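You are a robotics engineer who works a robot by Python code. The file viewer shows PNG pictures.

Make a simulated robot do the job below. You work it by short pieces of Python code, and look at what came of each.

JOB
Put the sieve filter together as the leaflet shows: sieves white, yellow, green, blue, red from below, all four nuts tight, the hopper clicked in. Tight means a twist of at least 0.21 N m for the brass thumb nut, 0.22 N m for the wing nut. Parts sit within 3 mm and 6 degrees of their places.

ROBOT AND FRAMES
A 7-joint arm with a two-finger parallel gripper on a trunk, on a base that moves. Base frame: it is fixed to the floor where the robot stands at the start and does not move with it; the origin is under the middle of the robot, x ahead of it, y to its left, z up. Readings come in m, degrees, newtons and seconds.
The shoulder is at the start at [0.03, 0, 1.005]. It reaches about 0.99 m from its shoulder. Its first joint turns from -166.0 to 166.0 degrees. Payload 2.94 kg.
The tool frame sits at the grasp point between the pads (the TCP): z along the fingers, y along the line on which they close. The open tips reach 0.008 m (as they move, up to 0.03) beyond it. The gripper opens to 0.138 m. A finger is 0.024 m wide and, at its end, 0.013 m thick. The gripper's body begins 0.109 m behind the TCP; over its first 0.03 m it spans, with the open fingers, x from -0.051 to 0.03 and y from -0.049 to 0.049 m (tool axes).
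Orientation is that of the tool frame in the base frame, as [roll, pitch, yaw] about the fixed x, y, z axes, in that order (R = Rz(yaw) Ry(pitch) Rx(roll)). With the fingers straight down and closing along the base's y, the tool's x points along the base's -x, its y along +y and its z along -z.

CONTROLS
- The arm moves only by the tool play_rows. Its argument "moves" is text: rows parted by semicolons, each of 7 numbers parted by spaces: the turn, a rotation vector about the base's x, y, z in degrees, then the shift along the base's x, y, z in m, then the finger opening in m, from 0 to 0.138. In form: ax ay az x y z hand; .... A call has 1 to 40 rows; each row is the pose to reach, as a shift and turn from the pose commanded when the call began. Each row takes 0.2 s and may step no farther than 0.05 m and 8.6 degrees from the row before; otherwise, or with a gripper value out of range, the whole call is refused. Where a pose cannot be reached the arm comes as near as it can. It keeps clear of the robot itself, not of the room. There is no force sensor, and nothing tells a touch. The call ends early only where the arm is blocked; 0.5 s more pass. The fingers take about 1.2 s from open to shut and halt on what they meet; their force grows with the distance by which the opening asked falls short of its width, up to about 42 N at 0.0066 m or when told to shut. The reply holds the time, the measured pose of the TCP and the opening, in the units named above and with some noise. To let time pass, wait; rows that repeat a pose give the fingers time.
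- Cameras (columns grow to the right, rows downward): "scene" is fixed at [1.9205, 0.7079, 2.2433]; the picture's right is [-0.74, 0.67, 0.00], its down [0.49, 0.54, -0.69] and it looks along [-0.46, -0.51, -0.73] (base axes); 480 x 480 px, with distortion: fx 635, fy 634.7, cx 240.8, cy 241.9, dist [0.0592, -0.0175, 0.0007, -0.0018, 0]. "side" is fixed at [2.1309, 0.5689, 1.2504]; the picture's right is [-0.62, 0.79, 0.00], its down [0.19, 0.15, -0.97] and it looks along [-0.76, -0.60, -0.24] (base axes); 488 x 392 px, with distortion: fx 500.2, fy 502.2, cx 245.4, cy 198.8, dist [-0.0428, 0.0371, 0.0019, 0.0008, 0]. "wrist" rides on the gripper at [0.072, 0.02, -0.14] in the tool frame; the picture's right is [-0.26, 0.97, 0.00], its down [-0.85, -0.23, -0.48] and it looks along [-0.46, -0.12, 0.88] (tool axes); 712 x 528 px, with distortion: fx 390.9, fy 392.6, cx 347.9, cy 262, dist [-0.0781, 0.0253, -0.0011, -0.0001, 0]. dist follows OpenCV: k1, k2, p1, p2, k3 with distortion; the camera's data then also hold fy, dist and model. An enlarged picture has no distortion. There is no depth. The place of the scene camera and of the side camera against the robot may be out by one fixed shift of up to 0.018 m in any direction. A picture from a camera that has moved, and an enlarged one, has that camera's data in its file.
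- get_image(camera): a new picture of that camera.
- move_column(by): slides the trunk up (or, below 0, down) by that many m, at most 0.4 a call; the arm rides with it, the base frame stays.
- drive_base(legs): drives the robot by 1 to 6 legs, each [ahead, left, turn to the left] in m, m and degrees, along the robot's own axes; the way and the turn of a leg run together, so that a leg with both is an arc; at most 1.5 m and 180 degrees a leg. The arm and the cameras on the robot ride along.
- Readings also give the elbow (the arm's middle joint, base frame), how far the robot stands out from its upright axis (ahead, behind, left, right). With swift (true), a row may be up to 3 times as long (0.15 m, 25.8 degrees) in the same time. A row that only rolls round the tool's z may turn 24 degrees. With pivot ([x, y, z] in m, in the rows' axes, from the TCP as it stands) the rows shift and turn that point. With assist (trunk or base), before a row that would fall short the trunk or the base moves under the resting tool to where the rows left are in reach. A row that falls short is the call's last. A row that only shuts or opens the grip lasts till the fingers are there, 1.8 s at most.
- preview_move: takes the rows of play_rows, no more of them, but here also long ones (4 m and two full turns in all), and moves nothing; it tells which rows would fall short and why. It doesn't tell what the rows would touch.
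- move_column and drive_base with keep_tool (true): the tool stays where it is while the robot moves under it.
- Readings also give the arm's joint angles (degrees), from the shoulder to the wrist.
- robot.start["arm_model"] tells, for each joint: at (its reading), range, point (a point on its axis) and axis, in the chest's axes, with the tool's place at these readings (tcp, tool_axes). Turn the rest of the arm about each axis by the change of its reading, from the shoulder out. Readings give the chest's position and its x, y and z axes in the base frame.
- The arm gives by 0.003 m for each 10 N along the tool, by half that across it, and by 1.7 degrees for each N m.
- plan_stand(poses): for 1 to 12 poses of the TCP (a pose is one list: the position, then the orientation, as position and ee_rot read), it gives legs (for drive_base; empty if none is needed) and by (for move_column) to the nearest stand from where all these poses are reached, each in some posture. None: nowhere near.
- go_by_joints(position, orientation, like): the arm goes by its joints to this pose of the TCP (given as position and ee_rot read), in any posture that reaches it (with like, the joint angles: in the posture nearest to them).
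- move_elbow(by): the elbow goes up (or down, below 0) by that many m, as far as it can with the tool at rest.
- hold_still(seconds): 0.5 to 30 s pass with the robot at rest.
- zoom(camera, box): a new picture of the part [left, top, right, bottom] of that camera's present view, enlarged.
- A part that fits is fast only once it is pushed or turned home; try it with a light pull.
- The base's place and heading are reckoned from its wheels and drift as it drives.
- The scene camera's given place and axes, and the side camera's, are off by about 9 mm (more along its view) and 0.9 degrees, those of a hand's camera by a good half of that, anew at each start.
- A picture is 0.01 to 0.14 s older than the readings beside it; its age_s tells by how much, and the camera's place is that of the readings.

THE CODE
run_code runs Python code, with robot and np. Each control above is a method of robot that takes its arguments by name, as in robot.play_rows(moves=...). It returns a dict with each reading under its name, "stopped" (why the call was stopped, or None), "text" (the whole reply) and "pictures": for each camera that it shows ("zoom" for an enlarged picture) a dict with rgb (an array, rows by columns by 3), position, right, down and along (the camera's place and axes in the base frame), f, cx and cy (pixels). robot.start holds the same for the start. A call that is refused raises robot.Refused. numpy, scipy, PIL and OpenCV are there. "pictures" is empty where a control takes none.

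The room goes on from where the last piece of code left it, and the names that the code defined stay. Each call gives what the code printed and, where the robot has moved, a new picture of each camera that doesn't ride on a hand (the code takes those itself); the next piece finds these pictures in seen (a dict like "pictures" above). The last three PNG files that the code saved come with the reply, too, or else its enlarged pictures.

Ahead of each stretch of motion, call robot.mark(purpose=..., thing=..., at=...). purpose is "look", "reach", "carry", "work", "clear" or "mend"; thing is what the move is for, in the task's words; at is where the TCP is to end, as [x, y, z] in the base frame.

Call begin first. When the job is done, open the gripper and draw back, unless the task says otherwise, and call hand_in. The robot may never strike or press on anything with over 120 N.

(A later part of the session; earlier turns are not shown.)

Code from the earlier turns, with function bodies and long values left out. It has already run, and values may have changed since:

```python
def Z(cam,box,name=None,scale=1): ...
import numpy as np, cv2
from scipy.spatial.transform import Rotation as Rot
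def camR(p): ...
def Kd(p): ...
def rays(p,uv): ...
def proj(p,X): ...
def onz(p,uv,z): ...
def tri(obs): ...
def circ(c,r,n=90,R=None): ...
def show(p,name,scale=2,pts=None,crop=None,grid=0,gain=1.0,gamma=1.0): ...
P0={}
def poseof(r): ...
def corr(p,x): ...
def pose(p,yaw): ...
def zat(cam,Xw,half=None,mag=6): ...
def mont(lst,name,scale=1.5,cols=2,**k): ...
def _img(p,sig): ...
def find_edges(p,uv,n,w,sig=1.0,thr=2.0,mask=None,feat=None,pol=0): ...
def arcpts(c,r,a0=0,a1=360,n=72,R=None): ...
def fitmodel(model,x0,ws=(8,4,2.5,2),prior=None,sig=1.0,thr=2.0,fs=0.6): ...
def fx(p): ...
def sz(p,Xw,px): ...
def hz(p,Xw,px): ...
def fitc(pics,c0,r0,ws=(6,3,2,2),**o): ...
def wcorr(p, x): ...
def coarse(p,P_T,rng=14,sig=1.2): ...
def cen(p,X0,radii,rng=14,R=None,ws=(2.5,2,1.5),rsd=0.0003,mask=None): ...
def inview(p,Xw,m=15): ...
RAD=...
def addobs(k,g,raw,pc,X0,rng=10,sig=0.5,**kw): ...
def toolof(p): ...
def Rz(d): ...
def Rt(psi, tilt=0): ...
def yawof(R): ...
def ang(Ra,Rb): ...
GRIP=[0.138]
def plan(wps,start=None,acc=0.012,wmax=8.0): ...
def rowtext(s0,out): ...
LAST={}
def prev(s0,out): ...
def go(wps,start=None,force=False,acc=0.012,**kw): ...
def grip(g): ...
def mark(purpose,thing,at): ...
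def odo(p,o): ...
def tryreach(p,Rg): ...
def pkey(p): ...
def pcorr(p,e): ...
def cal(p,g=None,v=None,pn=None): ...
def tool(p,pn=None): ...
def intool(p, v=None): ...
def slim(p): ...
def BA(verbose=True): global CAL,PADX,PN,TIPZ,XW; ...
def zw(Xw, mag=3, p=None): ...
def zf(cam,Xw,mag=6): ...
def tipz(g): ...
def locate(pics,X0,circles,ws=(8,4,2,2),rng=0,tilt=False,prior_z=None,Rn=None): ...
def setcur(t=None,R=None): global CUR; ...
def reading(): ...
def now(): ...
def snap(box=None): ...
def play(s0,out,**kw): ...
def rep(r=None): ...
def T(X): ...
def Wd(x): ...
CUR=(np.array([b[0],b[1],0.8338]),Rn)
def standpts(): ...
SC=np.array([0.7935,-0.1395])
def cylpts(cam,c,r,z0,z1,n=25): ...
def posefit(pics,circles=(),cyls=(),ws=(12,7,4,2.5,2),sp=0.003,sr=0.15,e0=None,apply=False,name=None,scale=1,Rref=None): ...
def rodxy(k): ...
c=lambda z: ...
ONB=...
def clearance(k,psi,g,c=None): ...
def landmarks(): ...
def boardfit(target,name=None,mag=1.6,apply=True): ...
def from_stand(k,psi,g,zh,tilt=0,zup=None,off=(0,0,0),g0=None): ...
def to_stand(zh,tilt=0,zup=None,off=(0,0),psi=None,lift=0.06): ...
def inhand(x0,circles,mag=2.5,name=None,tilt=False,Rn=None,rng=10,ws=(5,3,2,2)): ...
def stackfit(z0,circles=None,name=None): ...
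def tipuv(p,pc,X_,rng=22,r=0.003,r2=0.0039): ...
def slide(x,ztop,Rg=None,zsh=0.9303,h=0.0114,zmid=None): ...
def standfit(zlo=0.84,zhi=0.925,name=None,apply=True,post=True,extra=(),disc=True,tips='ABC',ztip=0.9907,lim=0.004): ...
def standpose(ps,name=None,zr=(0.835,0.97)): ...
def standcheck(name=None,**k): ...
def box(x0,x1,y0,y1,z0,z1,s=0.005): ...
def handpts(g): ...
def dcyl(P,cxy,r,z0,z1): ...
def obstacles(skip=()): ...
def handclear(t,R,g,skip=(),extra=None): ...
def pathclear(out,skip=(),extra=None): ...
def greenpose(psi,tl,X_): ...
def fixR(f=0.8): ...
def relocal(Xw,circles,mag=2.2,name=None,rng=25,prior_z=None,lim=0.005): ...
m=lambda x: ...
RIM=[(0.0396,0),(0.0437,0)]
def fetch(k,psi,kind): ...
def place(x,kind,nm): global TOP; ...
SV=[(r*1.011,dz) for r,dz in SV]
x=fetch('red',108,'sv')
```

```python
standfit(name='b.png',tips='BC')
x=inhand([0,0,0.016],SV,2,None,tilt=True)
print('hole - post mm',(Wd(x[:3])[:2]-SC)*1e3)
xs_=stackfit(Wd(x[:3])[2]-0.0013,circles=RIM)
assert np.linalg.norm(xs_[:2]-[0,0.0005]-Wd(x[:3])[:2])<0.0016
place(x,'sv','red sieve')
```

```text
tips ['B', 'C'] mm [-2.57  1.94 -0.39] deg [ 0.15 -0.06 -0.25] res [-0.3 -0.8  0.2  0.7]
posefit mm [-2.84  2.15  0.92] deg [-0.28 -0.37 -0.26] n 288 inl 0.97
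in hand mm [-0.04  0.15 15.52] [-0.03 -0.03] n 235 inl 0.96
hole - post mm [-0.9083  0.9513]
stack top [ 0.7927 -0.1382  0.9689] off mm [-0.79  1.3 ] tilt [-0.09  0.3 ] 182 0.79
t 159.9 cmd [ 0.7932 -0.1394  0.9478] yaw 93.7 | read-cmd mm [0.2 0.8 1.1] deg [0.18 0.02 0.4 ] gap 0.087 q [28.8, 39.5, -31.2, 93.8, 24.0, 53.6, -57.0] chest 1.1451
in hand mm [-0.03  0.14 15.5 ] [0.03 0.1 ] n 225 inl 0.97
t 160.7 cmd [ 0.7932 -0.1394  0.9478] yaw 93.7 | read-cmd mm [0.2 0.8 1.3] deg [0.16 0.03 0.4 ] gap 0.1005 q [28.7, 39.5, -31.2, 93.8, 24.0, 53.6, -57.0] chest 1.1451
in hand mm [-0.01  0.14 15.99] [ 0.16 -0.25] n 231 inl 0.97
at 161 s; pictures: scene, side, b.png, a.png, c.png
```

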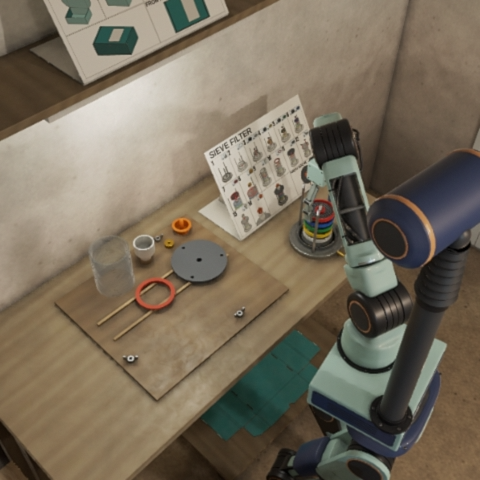

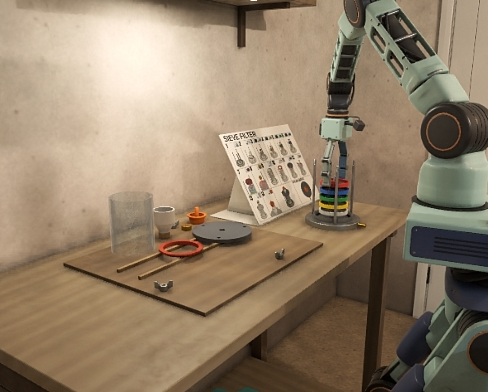

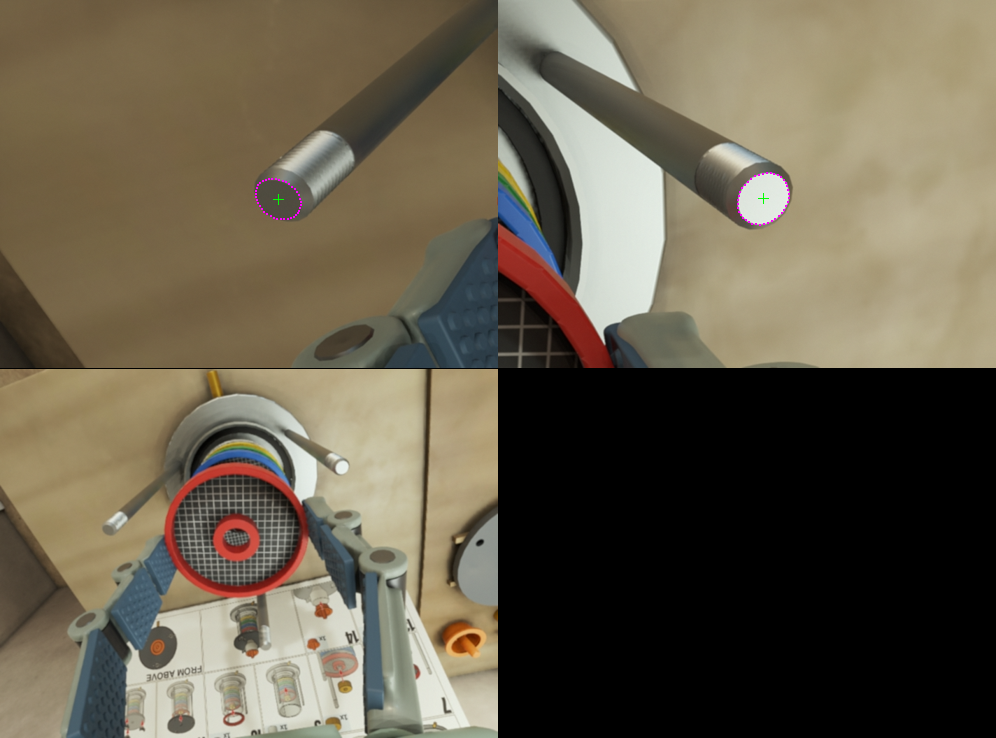

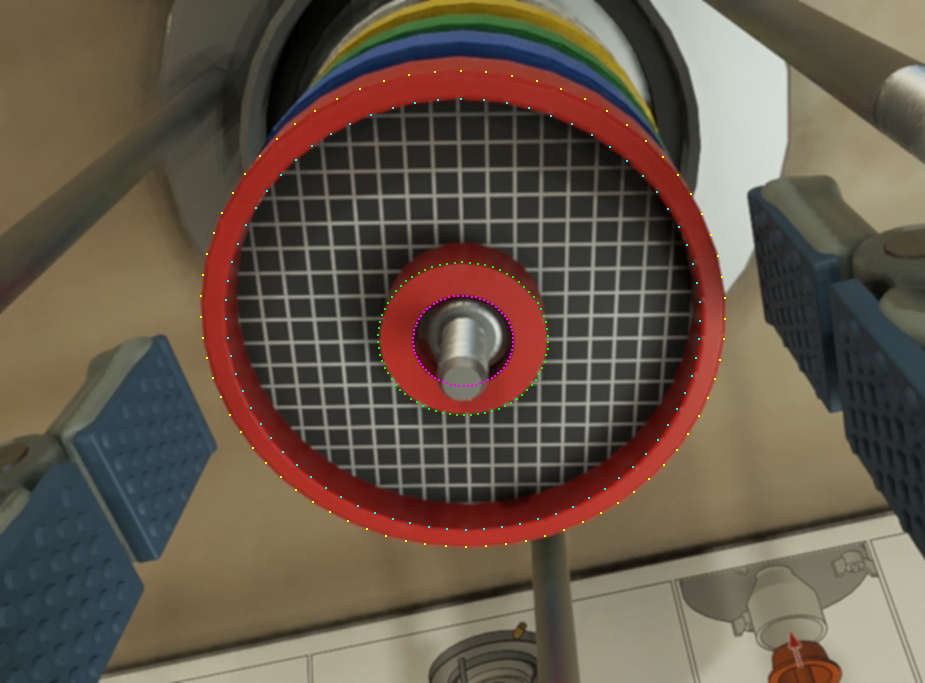

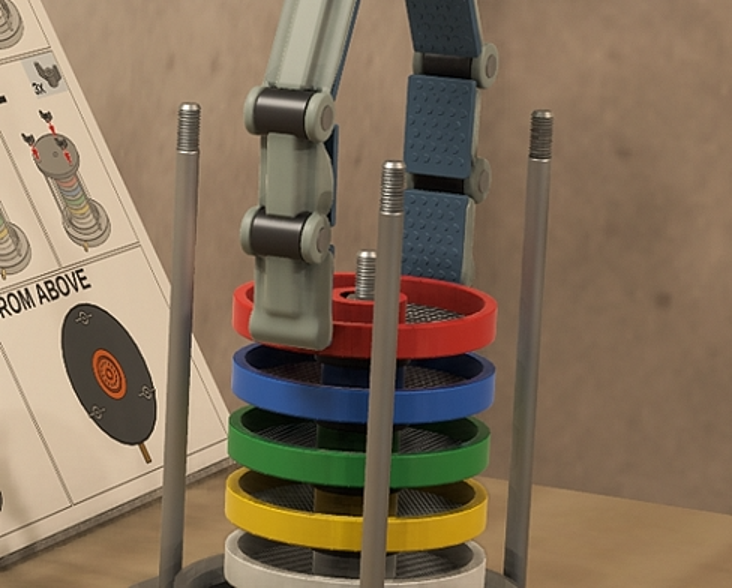

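```python
th=XW['thumb']
for psi in range(60,130,8):
    R_=Rt(psi,3.5); t_=np.r_[th[:2],0.8095]-R_@[0,0,0.030]
    print(psi,handclear(t_,R_,0.042,skip=['thumb']),round(np.linalg.norm(t_-0.272*R_[:,2]-[1.0996,0.2928,1.146]),4))
```

```text
60 (-0.0037, 'finger+', 'wn3') 0.6992
68 (0.0005, 'finger+', 'wn3') 0.6979
76 (0.0041, 'finger+', 'wn3') 0.6969
84 (0.0039, 'finger-', 'basket') 0.6962
92 (0.0037, 'finger-', 'basket') 0.6959
100 (0.0045, 'finger-', 'basket') 0.696
108 (0.0045, 'finger-', 'basket') 0.6964
116 (0.0038, 'finger-', 'basket') 0.6972
124 (0.0023, 'finger-', 'basket') 0.6984
at 161 s; pictures: none, as the robot has not moved
```

```python
Rth=Rt(96,3.5); tth=np.r_[th[:2],0.8098]-Rth@[0,0,0.030]
t,R=now()
wps=[dict(p=[t[0],t[1],1.047],v=0.036,b=0.022),dict(p=[0.93,-0.16,1.04],g=0.040,gat=0.8,b=0.06),dict(p=[1.14,-0.33,0.96],R=Rth,b=0.08),dict(p=tth+[0,0.004,0.045])]
s0,out=plan(wps); print(pathclear(out,skip=['thumb']),prev(s0,out))
mark('reach','brass thumb nut',tth)
go(wps)
fixR()
w=snap(); p=zw(th,2.2,w)
L=[l for l in landmarks() if inview(cal(w),l[0],5)]
show(cal(p),'a.png',1.5,pts=[circ(l[0],l[1]) for l in L]); show(cal(w),'b.png',1.5,pts=[circ(l[0],l[1]) for l in L])
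stackfit(0.9315,RIM,'c.png')
```

```text
(0.0146, 'finger+', 'rodC', 0) every row is in reach
t 164.8 cmd [ 1.1543 -0.4127  0.8847] yaw 96.0 | read-cmd mm [-0.3  2.7  1. ] deg [0.08 0.02 0.01] gap 0.0404 q [3.2, 70.7, -24.3, 40.3, 24.7, 69.0, -10.0] chest 1.1449
stack top [ 0.793  -0.1394  0.9314] off mm [-0.49  0.08] tilt [-0.22  0.39] 211 0.91
at 165 s; pictures: scene, side, a.png, b.png, c.png
```

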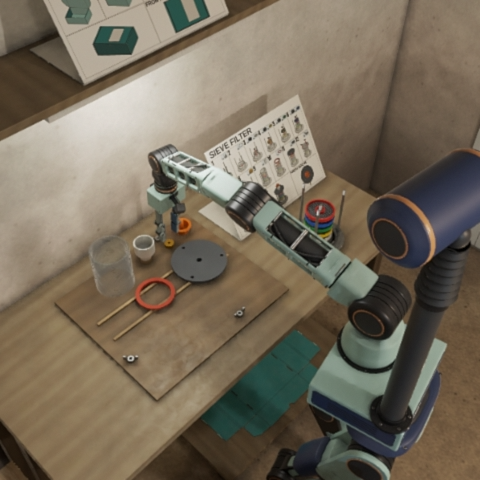

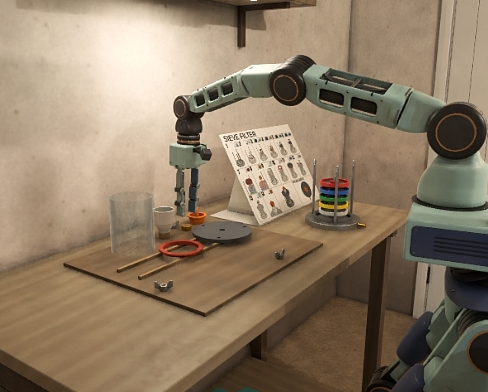

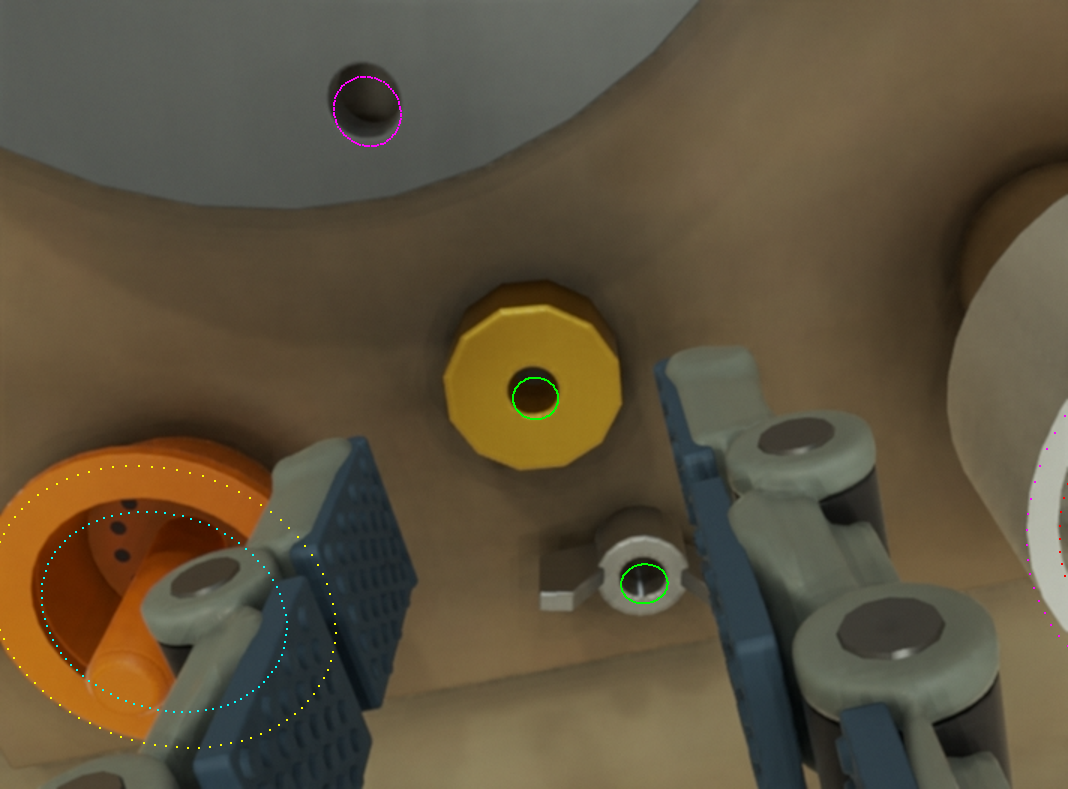

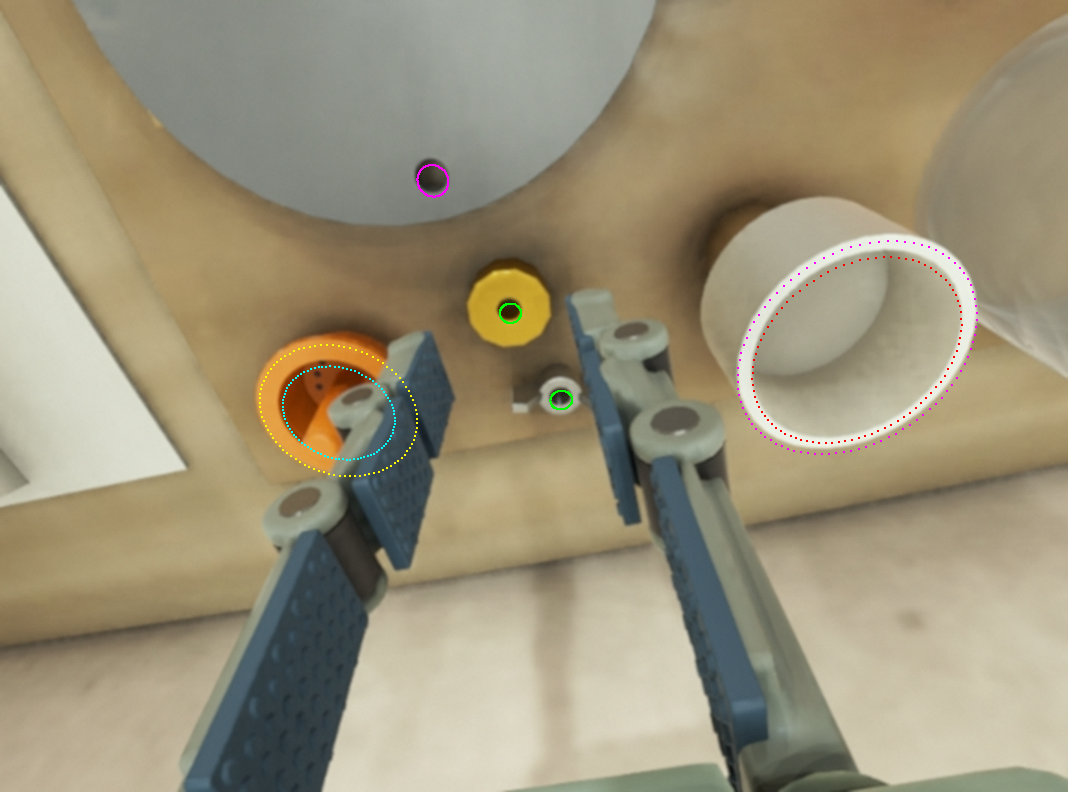

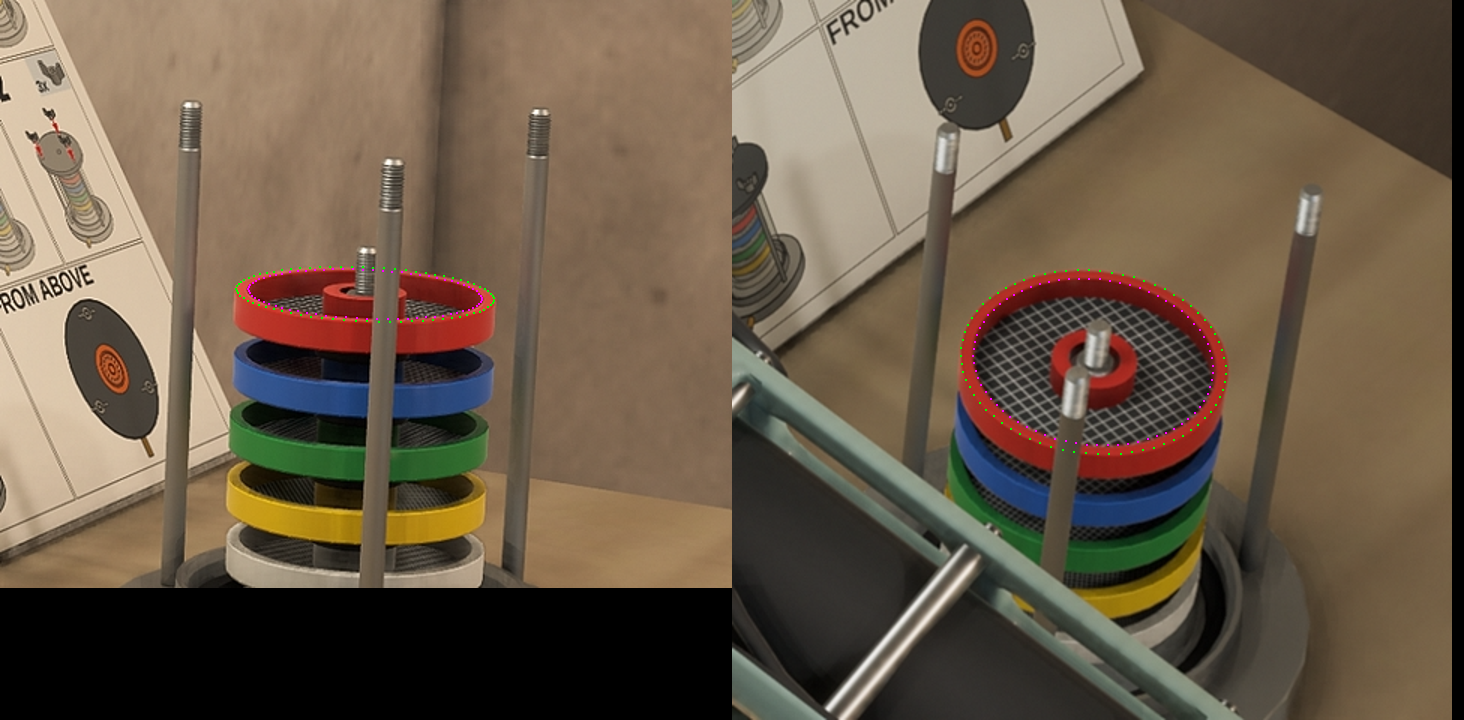

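```python
RAD['basket']=[.0218,.0302]; RAD['thumb']=[.0042]
L=[l for l in landmarks() if inview(cal(w),l[0],5) and l[1]>0.0045]+[(XW['lid'],.0832,200,340)]
res=posefit([p,w],circles=L,ws=(6,4,2.5,2),e0=np.array([0.0003,-0.0016,0,0,0,0]),sr=0.1,apply=True)
def polypts(c,r,ph,n=12,k=5,R=None):
    a=np.radians(ph)+np.arange(n)*2*np.pi/n; N=np.c_[np.cos(a),np.sin(a),0*a]; Tn=np.c_[-np.sin(a),np.cos(a),0*a]
    s=np.linspace(-0.7,0.7,k)*r*np.tan(np.pi/n)
    P=(N[:,None]*r+Tn[:,None]*s[None,:,None]).reshape(-1,3); Tt=np.repeat(Tn,k,0)
    if R is not None: P=P@R.T; Tt=Tt@R.T
    return P+np.array(c),Tt
def nutfit(pics,X0,r=0.0143,rh=0.0042,fixz=0.0005,name=None,R=None,free_r=False):
    best=None
    for ph in range(0,30,6):
        m=lambda x:[it for p in pics for it in ((p,*polypts(x[:3],x[4],x[3],R=R)),(p,*arcpts(x[:3],x[5],n=30,R=R)))]
        x,i=fitmodel(m,np.r_[X0,ph,r,rh],(5,3,2,1.5),prior=lambda x:[(x[2]-X0[2])/fixz,(x[4]-r)/(0.001 if free_r else 0.00001),(x[5]-rh)/(0.001 if free_r else 0.00001)])
        sc=i['n']*i['inl']-20*i['med']
        if best is None or sc>best[0]: best=(sc,x,i,m)
    sc,x,i,m=best; x[3]%=30
    if name: mont([show(p,None,1.2,pts=[it[1] for it in m(x) if it[0] is p]) for p in pics],name,cols=len(pics))
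    return x,i
p5=zw(th,6); pics=[cal(p5),cal(P0['sc_hop']),cal(P0['si_hop'])]
xn,i=nutfit(pics,th,name='a.png',free_r=True,fixz=0.002); print(xn,i['n'],i['inl'])
xn1,i=nutfit(pics[:1],xn[:3],r=xn[4],rh=xn[5],fixz=0.0002); print(xn1,i['n'],i['inl'])
```

```text
posefit mm [ 0.08 -1.68  0.32] deg [-0.08 -0.21  0.03] n 530 inl 0.94
[ 1.1546 -0.4191  0.8196 26.4943  0.0147  0.0044] 206 0.9563106796116505
[ 1.1546 -0.4191  0.8196 26.5165  0.0147  0.0044] 83 1.0
at 165 s; pictures: none, as the robot has not moved
```

```python
th=xn[:3].copy(); XW['thumb']=th
Rth=Rt(86.5,3.5); tth=np.r_[th[:2],0.8102]-Rth@[0,0,0.030]-np.r_[Rth[:2,2]*0.004,0]*0
print(handclear(tth,Rth,0.040,skip=['thumb']))
go([dict(p=tth+[0,0,0.02],R=Rth,v=0.015,b=0.005),dict(p=tth,v=0.008)])
grip(0.0245)
def nut_inhand(name=None,x0=None):
    x0=np.array([0,0,0.0205]) if x0 is None else x0
    p=zw(Wd(x0),5); x,i=nutfit([cal(p)],Wd(x0),r=0.0147,rh=0.0044,fixz=0.003,name=name)
    print('nut top',x[:3],'in hand mm',np.round(T(x[:3])*1e3,2),'phase rel',round((x[3]-yawof(CUR[1])+15)%30-15,2),i['n'],round(i['inl'],2))
    return T(x[:3]),x
xn_t,_=nut_inhand('n1.png')
show(zf('side',th,6),'c.png',1.5)
```

```text
(0.0047, 'finger-', 'basket')
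t 166.4 cmd [ 1.1547 -0.4172  0.8401] yaw 86.5 | read-cmd mm [1.5 2.2 0.5] deg [-0.07  0.28  0.28] gap 0.0404 q [3.0, 75.6, -25.2, 38.2, 25.7, 66.1, -0.2] chest 1.1448
t 167.1 cmd [ 1.1547 -0.4172  0.8401] yaw 86.5 | read-cmd mm [1.5 2.1 0.5] deg [-0.08  0.27  0.27] gap 0.029 q [3.0, 75.6, -25.1, 38.1, 25.7, 66.1, -0.2] chest 1.1448
nut top [ 1.1547 -0.4184  0.8204] in hand mm [ 0.02  0.01 19.78] phase rel -0.18 70 0.97
at 167 s; pictures: scene, side, n1.png, c.png
```

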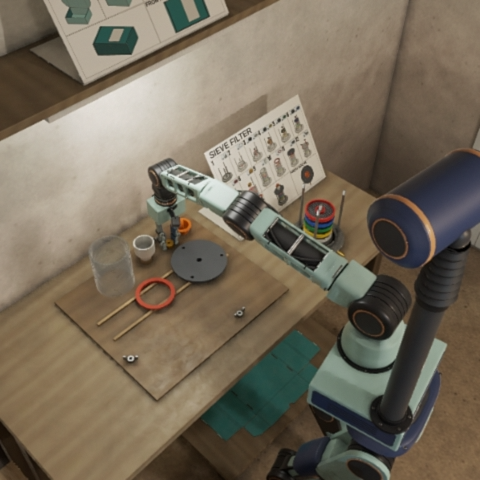

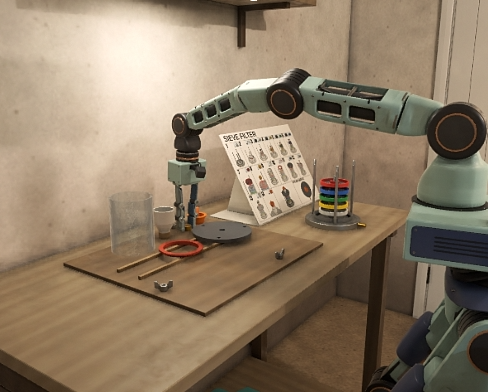

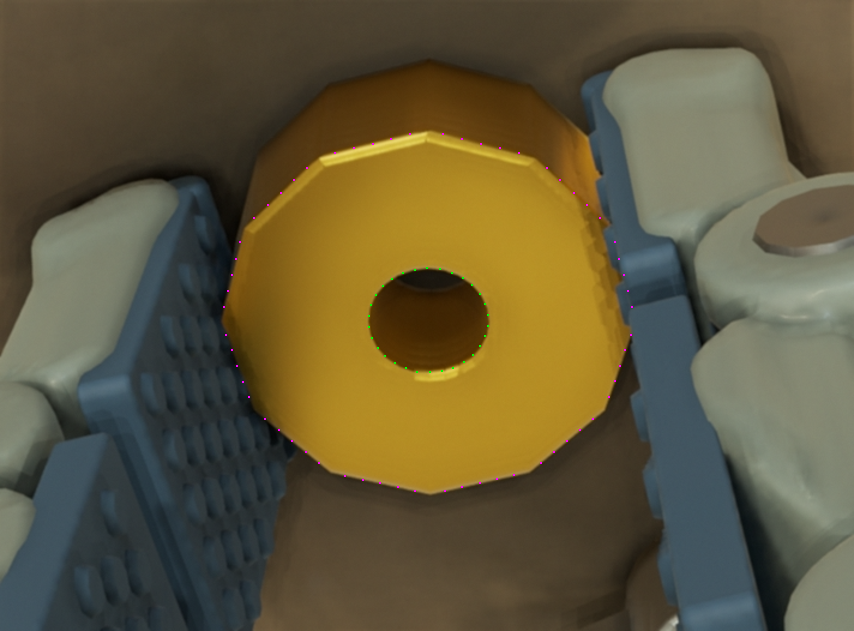

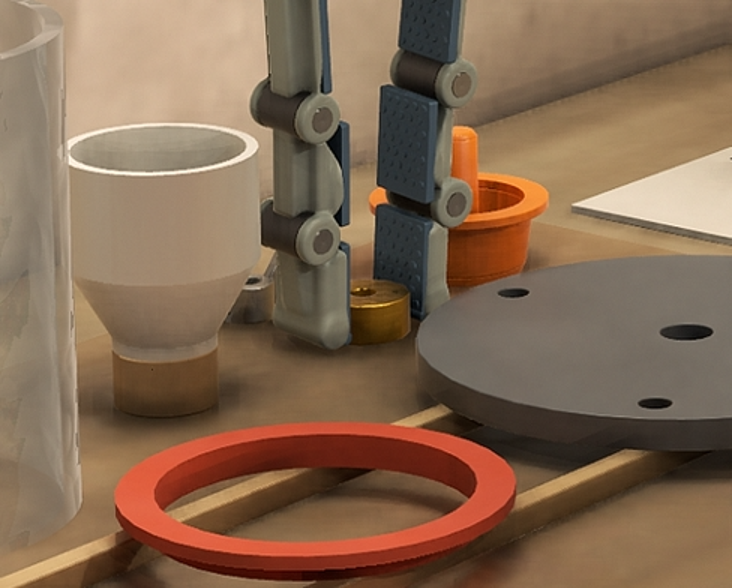

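```python
ONB.discard('thumb')
xn_t=np.array([0,0,0.020])
R1=Rt(196,3.5); hov=np.r_[SC+[0.0015,-0.001],0.966]-R1@xn_t
t,R=now()
wps=[dict(p=t+[0,0.003,0.05],v=0.025,b=0.03),dict(p=[1.10,-0.26,1.0],R=Rt(115,3.5),b=0.09),dict(p=[0.90,-0.145,1.05],R=Rt(180,3.5),b=0.06),dict(p=[hov[0],hov[1],1.05],R=R1,b=0.022),dict(p=hov,v=0.025)]
s0,out=plan(wps); print(len(out),pathclear(out[3:]),prev(s0,out))
mark('carry','brass thumb nut',np.r_[SC,0.978])
go(wps)
try: standfit(name='a.png',tips='ABC',disc=False)
except AssertionError as e: print(e)
mont([show(zf('side',c(0.95)),None,1.5),show(zf('scene',c(0.95)),None,1.5)],'c.png')
```

```text
22 (0.0259, 'finger-', 'rodA', 18) every row is in reach
t 171.9 cmd [ 0.7938 -0.1408  0.986 ] yaw -164.0 | read-cmd mm [0.7 1.7 1.4] deg [-0.17  0.05 -0.16] gap 0.029 q [42.7, 34.7, -13.3, 89.6, 11.2, 59.6, -150.0] chest 1.1447
tips ['A', 'B', 'C'] mm [ 0.38  1.13 -0.35] deg [-0.11  0.03 -0.24] res [ 0.  -0.6 -0.   0.2  0.1  0.4]
at 172 s; pictures: scene, side, a.png, c.png
```

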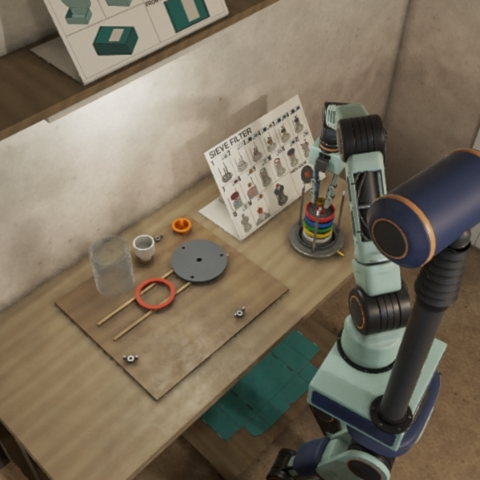

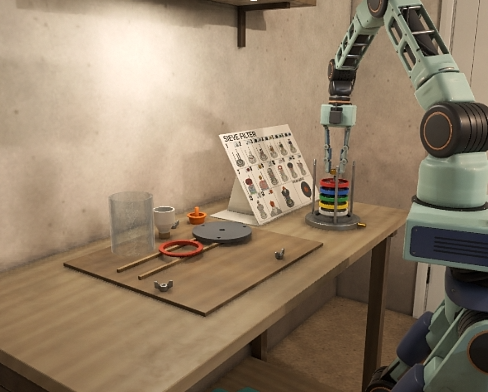

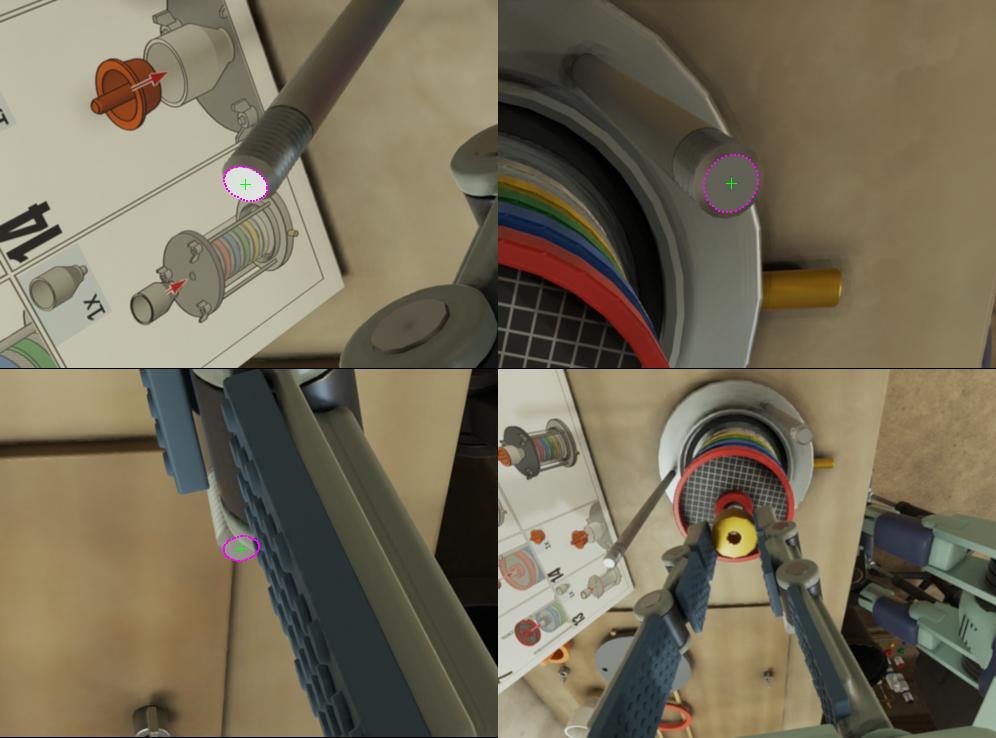

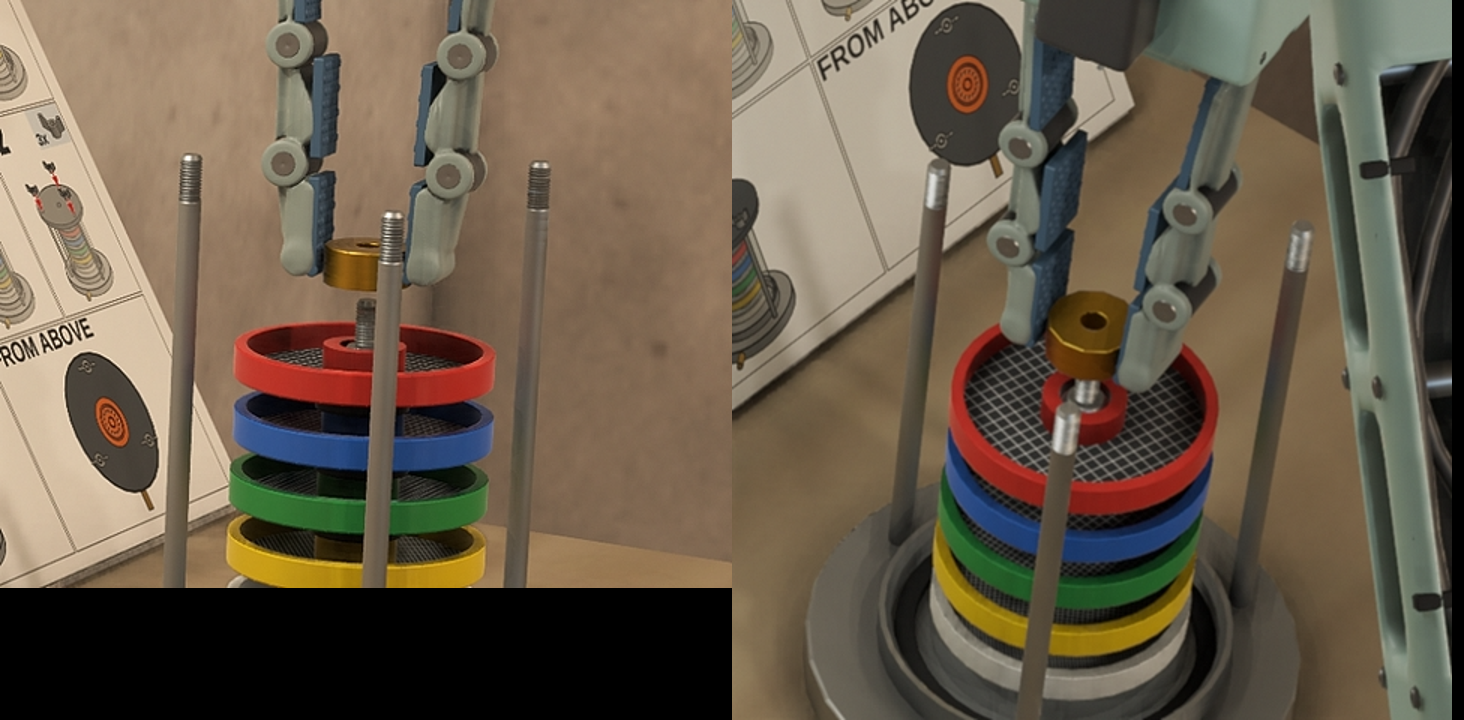

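```python
xt_,xw_=nut_inhand('n1.png',xn_t)
print('wrist: nut - post mm',(xw_[:2]-SC)*1e3)
def nutfixed(z,name=None,ph=None):
    ps=[cal(zf('side',c(z))),cal(zf('scene',c(z)))]
    x,i=nutfit(ps,c(z),r=0.0147,rh=0.0044,fixz=0.003,name=name); print('fixed: nut',x[:4],'off mm',np.round((x[:2]-SC)*1e3,2),i['n'],round(i['inl'],2)); return x,ps
xf,ps=nutfixed(xw_[2],'n2.png')
m=lambda x:[it for p in ps for it in ((p,*cylpts(p['position'],x[:2],0.0039,0.934,0.945,20)),)]
xp,i=fitmodel(m,SC,(3,2,1.5),prior=lambda x:(x-SC)/0.002); print('post off',(xp-SC)*1e3,i['inl'])
```

```text
nut top [ 0.7949 -0.1394  0.9664] in hand mm [ 0.37  0.11 19.27] phase rel -0.38 65 0.92
wrist: nut - post mm [1.4414 0.0987]
fixed: nut [ 0.7949 -0.139   0.9671 16.7815] off mm [1.37 0.54] 137 0.89
post off [0.6555 1.0929] 0.8947368421052632
at 172 s; pictures: n1.png, n2.png
```

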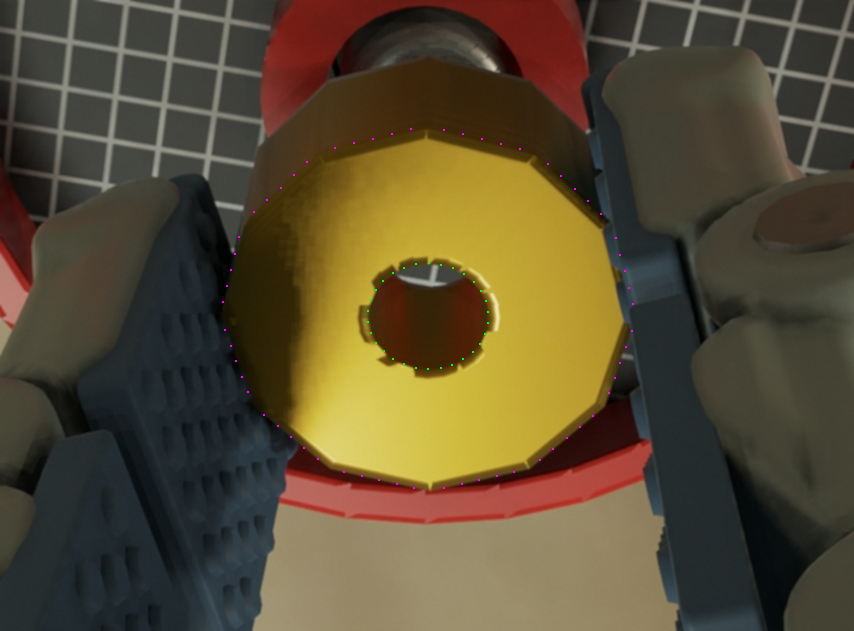

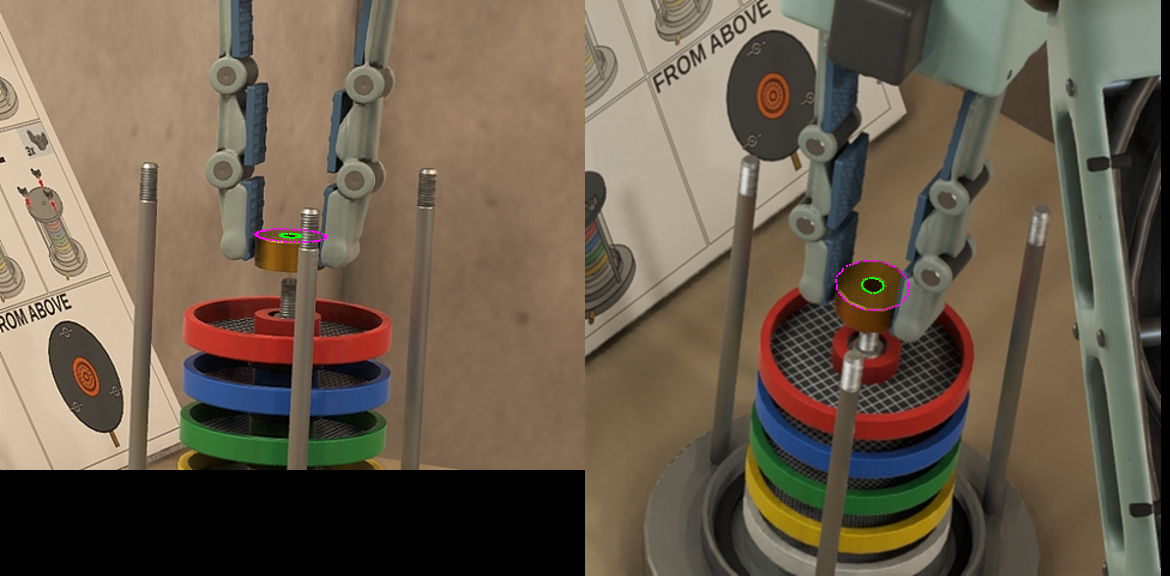

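```python
xn_t=np.array([0.0002,0.0001,0.0196])
def nutpose(psi,tilt,ztop,xy=None):
    R=Rt(psi,tilt); return np.r_[SC if xy is None else xy,ztop]-R@xn_t,R
t1,R1=nutpose(196,3.5,0.9625); t2,_=nutpose(196,3.5,0.955)
go([dict(p=t1,R=R1,v=0.004,b=0),dict(p=t2,v=0.003)])
xt_,xw_=nut_inhand('n1.png',xn_t)
xf,ps=nutfixed(0.957,'n2.png')
```

```text
t 173.0 cmd [ 0.7926 -0.1399  0.9746] yaw -164.0 | read-cmd mm [0.8 2.1 2. ] deg [-0.17  0.02  0.37] gap 0.029 q [43.1, 35.7, -12.9, 89.7, 11.3, 58.5, -150.8] chest 1.1447
nut top [ 0.794  -0.1396  0.9543] in hand mm [-0.21 -0.09 20.37] phase rel -0.37 70 0.97
fixed: nut [ 0.7932 -0.1388  0.9571 15.5109] off mm [-0.33  0.66] 116 0.9
at 173 s; pictures: scene, side, n1.png, n2.png
```

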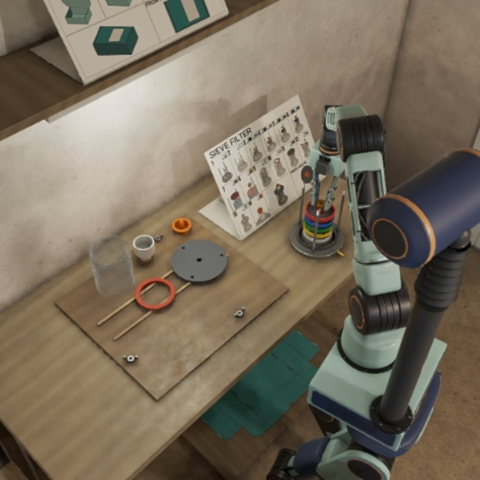

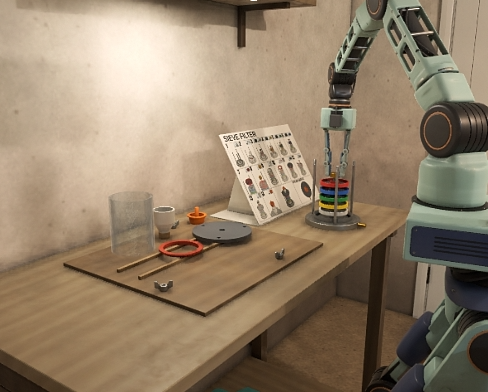

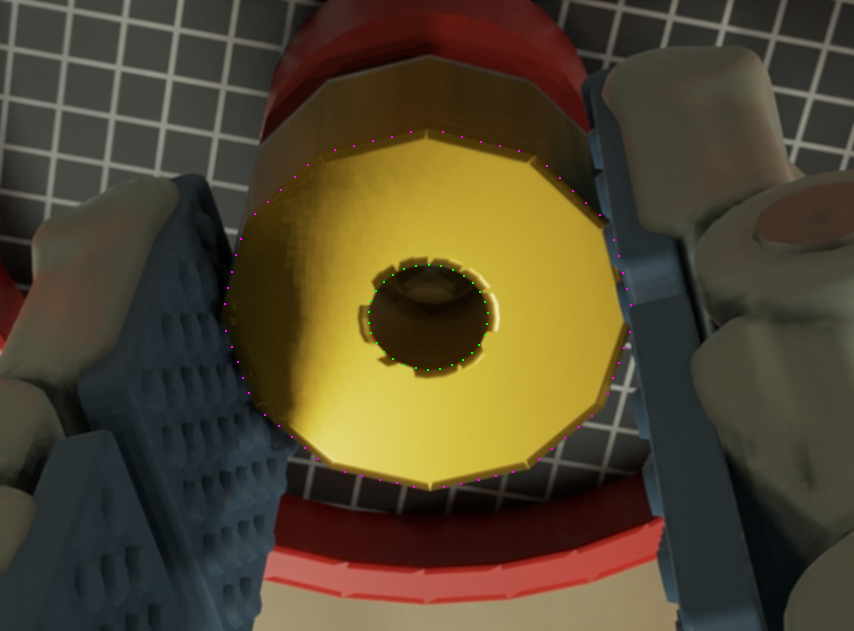

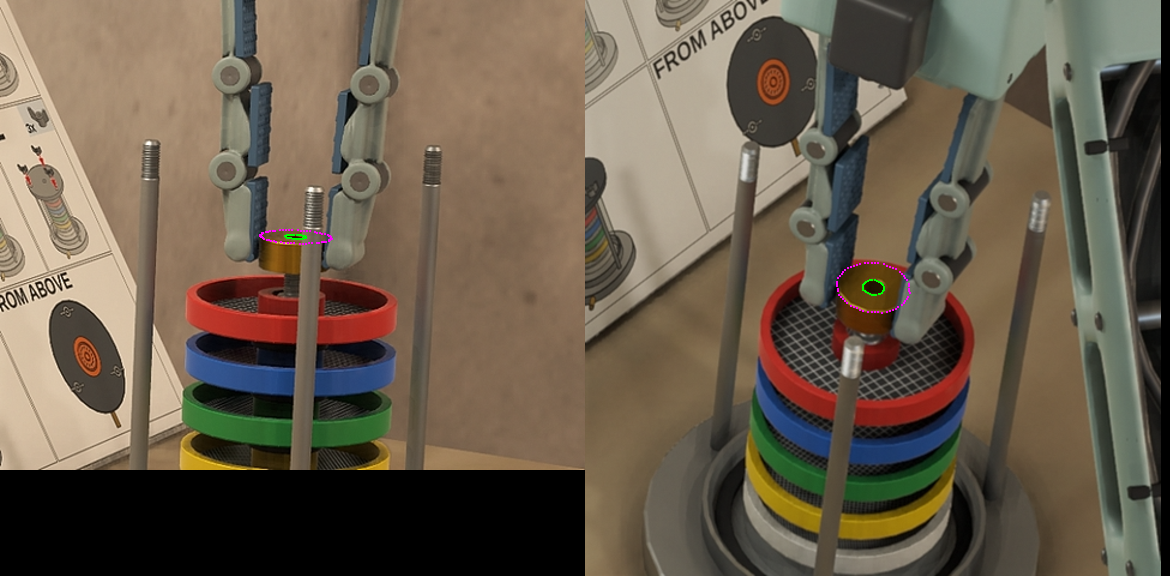

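```python
def turnrows(axis_xy,dpsi,dz,step,g=None,ramp=True):
    t,R=now(); cpt=np.r_[axis_xy,0]; N=int(np.ceil(abs(dpsi)/step+ (1 if ramp else 0)))
    wts=np.ones(N)
    if ramp and N>=3: wts[0]=wts[-1]=0.5
    f=np.cumsum(wts)/wts.sum(); g=GRIP[0] if g is None else g
    return (t,R),[(cpt+Rz(dpsi*u)@(t-cpt)+[0,0,dz*u],Rz(dpsi*u)@R,g) for u in f]
s0,out=turnrows(SC,-305,-0.0016,8.3); print(len(out),prev(s0,out),pathclear(out))
mark('work','brass thumb nut',out[-1][0])
r=play(s0,out); rep(r)
xt_,xw_=nut_inhand('n1.png',xn_t)
xf,ps=nutfixed(0.9555,'n2.png'); standcheck()
```

```text
38 would fall short: row 23, 24, 25, 26, 27, 28, 29, 30, 31, 32, 33, 34 (row 23: joint 7 at its end (1 is at the shoulder); short by 0.001 m and 96.0 degrees; another posture of the arm reaches the last pose; with assist the robot looks for a place from which the rows are in reach) (0.0247, 'finger-', 'rodC', 27)
t 181.0 cmd [ 0.7933 -0.1405  0.973 ] yaw -109.0 | read-cmd mm [0.3 2.  1. ] deg [ 0.1  -0.19  0.13] gap 0.029 q [7.9, 62.1, -75.1, 88.7, 58.1, 79.7, 125.4] chest 1.1445
nut top [ 0.7938 -0.1391  0.9526] in hand mm [-0.22 -0.09 20.45] phase rel -0.2 70 0.99
fixed: nut [ 0.7929 -0.1391  0.9546 14.0276] off mm [-0.56  0.44] 92 0.96
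stand moved mm,mm,deg [ 1.09  0.61 -0.1 ] 0.96 392
at 181 s; pictures: scene, side, n1.png, n2.png
```

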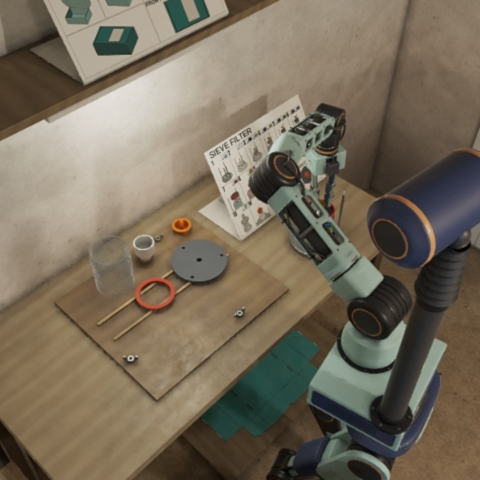

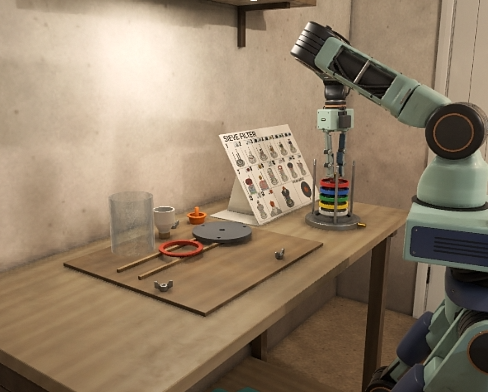

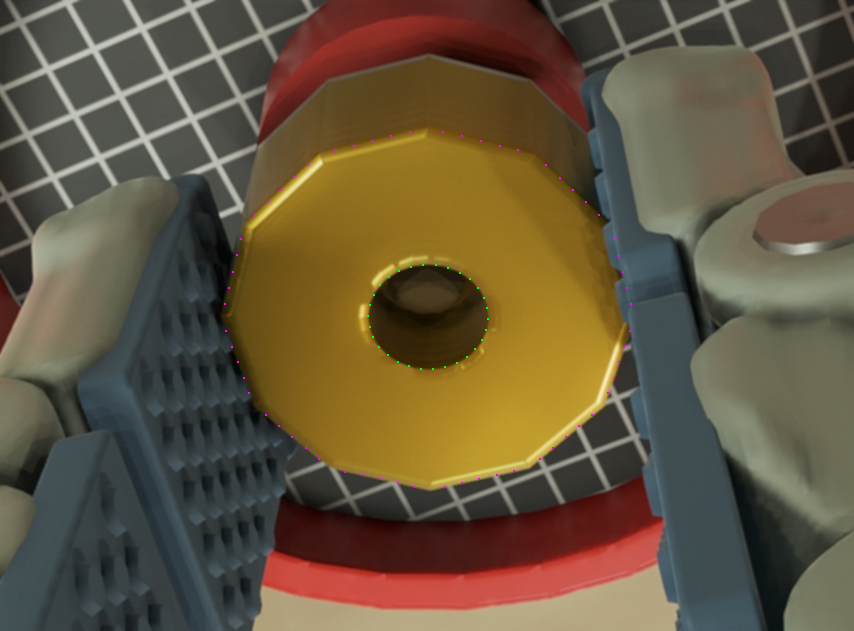

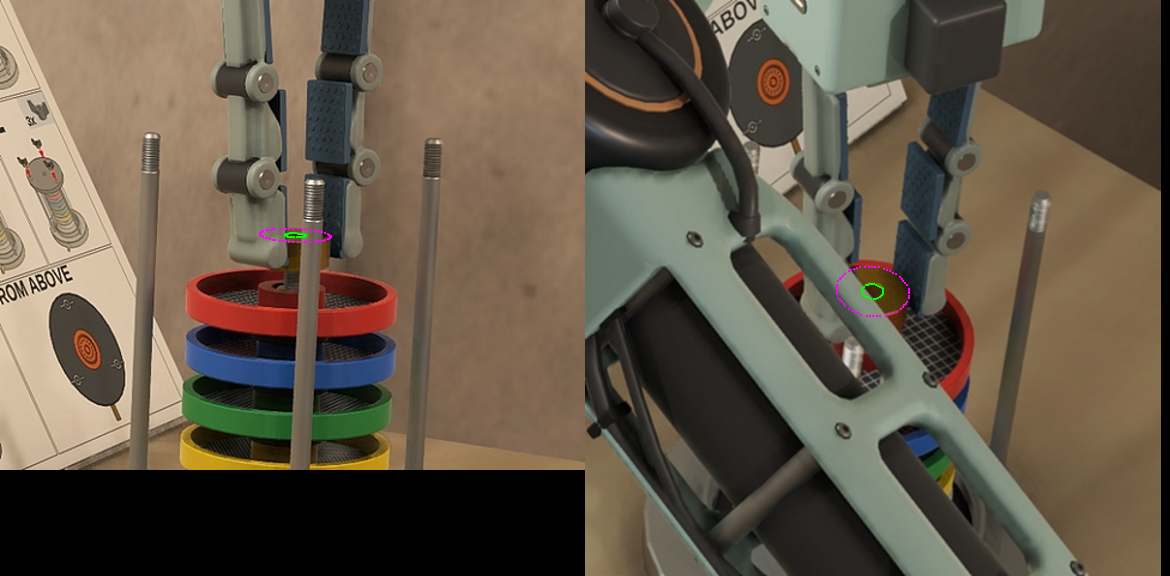

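```python
print('elbow',LAST['r']['elbow'])
def rowtext(s0,out):
    t0,R0=s0; pv=np.zeros(3); rows=[]
    for x,R,g in out:
        v=ang(R0,R); n=np.linalg.norm(v)
        if n>1e-6:
            cands=[v+v/n*360*k for k in (-1,0,1)]; v=min(cands,key=lambda u:np.linalg.norm(u-pv))
        pv=v; rows.append('%.4f %.4f %.4f %.5f %.5f %.5f %.4f'%(*v,*(x-t0),g))
    return '; '.join(rows)
def rollrows(t,R,dpsi,g,dz=0,step=23.5):
    N=int(np.ceil(abs(dpsi)/step+1)); wts=np.ones(N)
    if N>=3: wts[0]=wts[-1]=0.5
    f=np.cumsum(wts)/wts.sum(); ax=-R[:,2]
    return [(t+[0,0,dz*u],Rot.from_rotvec(ax*np.radians(dpsi*u)).as_matrix()@R,g) for u in f]
s0=now(); t,R=s0
tv=np.r_[SC,0.9546+0.0195]; Rv=Rt(-109)
out=[(t,R,0.042),(tv,Rv,0.042)]+rollrows(tv,Rv,270,0.042)
print(prev(s0,out))
r=play(s0,out); rep(r); print('elbow',r['elbow'])
xt_,xw_=nut_inhand('n1.png',xn_t)
xf,ps=nutfixed(0.9546,'n2.png')
```

```text
elbow [1.1101, -0.0299, 1.3022]
every row is in reach
t 184.7 cmd [ 0.7935 -0.1395  0.9741] yaw 161.0 | read-cmd mm [-0.5  1.2  0.6] deg [0.   0.02 0.3 ] gap 0.0423 q [34.2, 35.0, -23.4, 93.2, 16.2, 55.0, -118.8] chest 1.1443
elbow [1.0119, 0.078, 1.4209]
nut top [ 0.7939 -0.1398  0.9528] in hand mm [-0.47 -0.11 21.26] phase rel -0.36 26 0.92
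fixed: nut [ 0.7937 -0.1398  0.9529 19.547 ] off mm [ 0.2  -0.25] 98 0.79
at 185 s; pictures: scene, side, n1.png, n2.png
```

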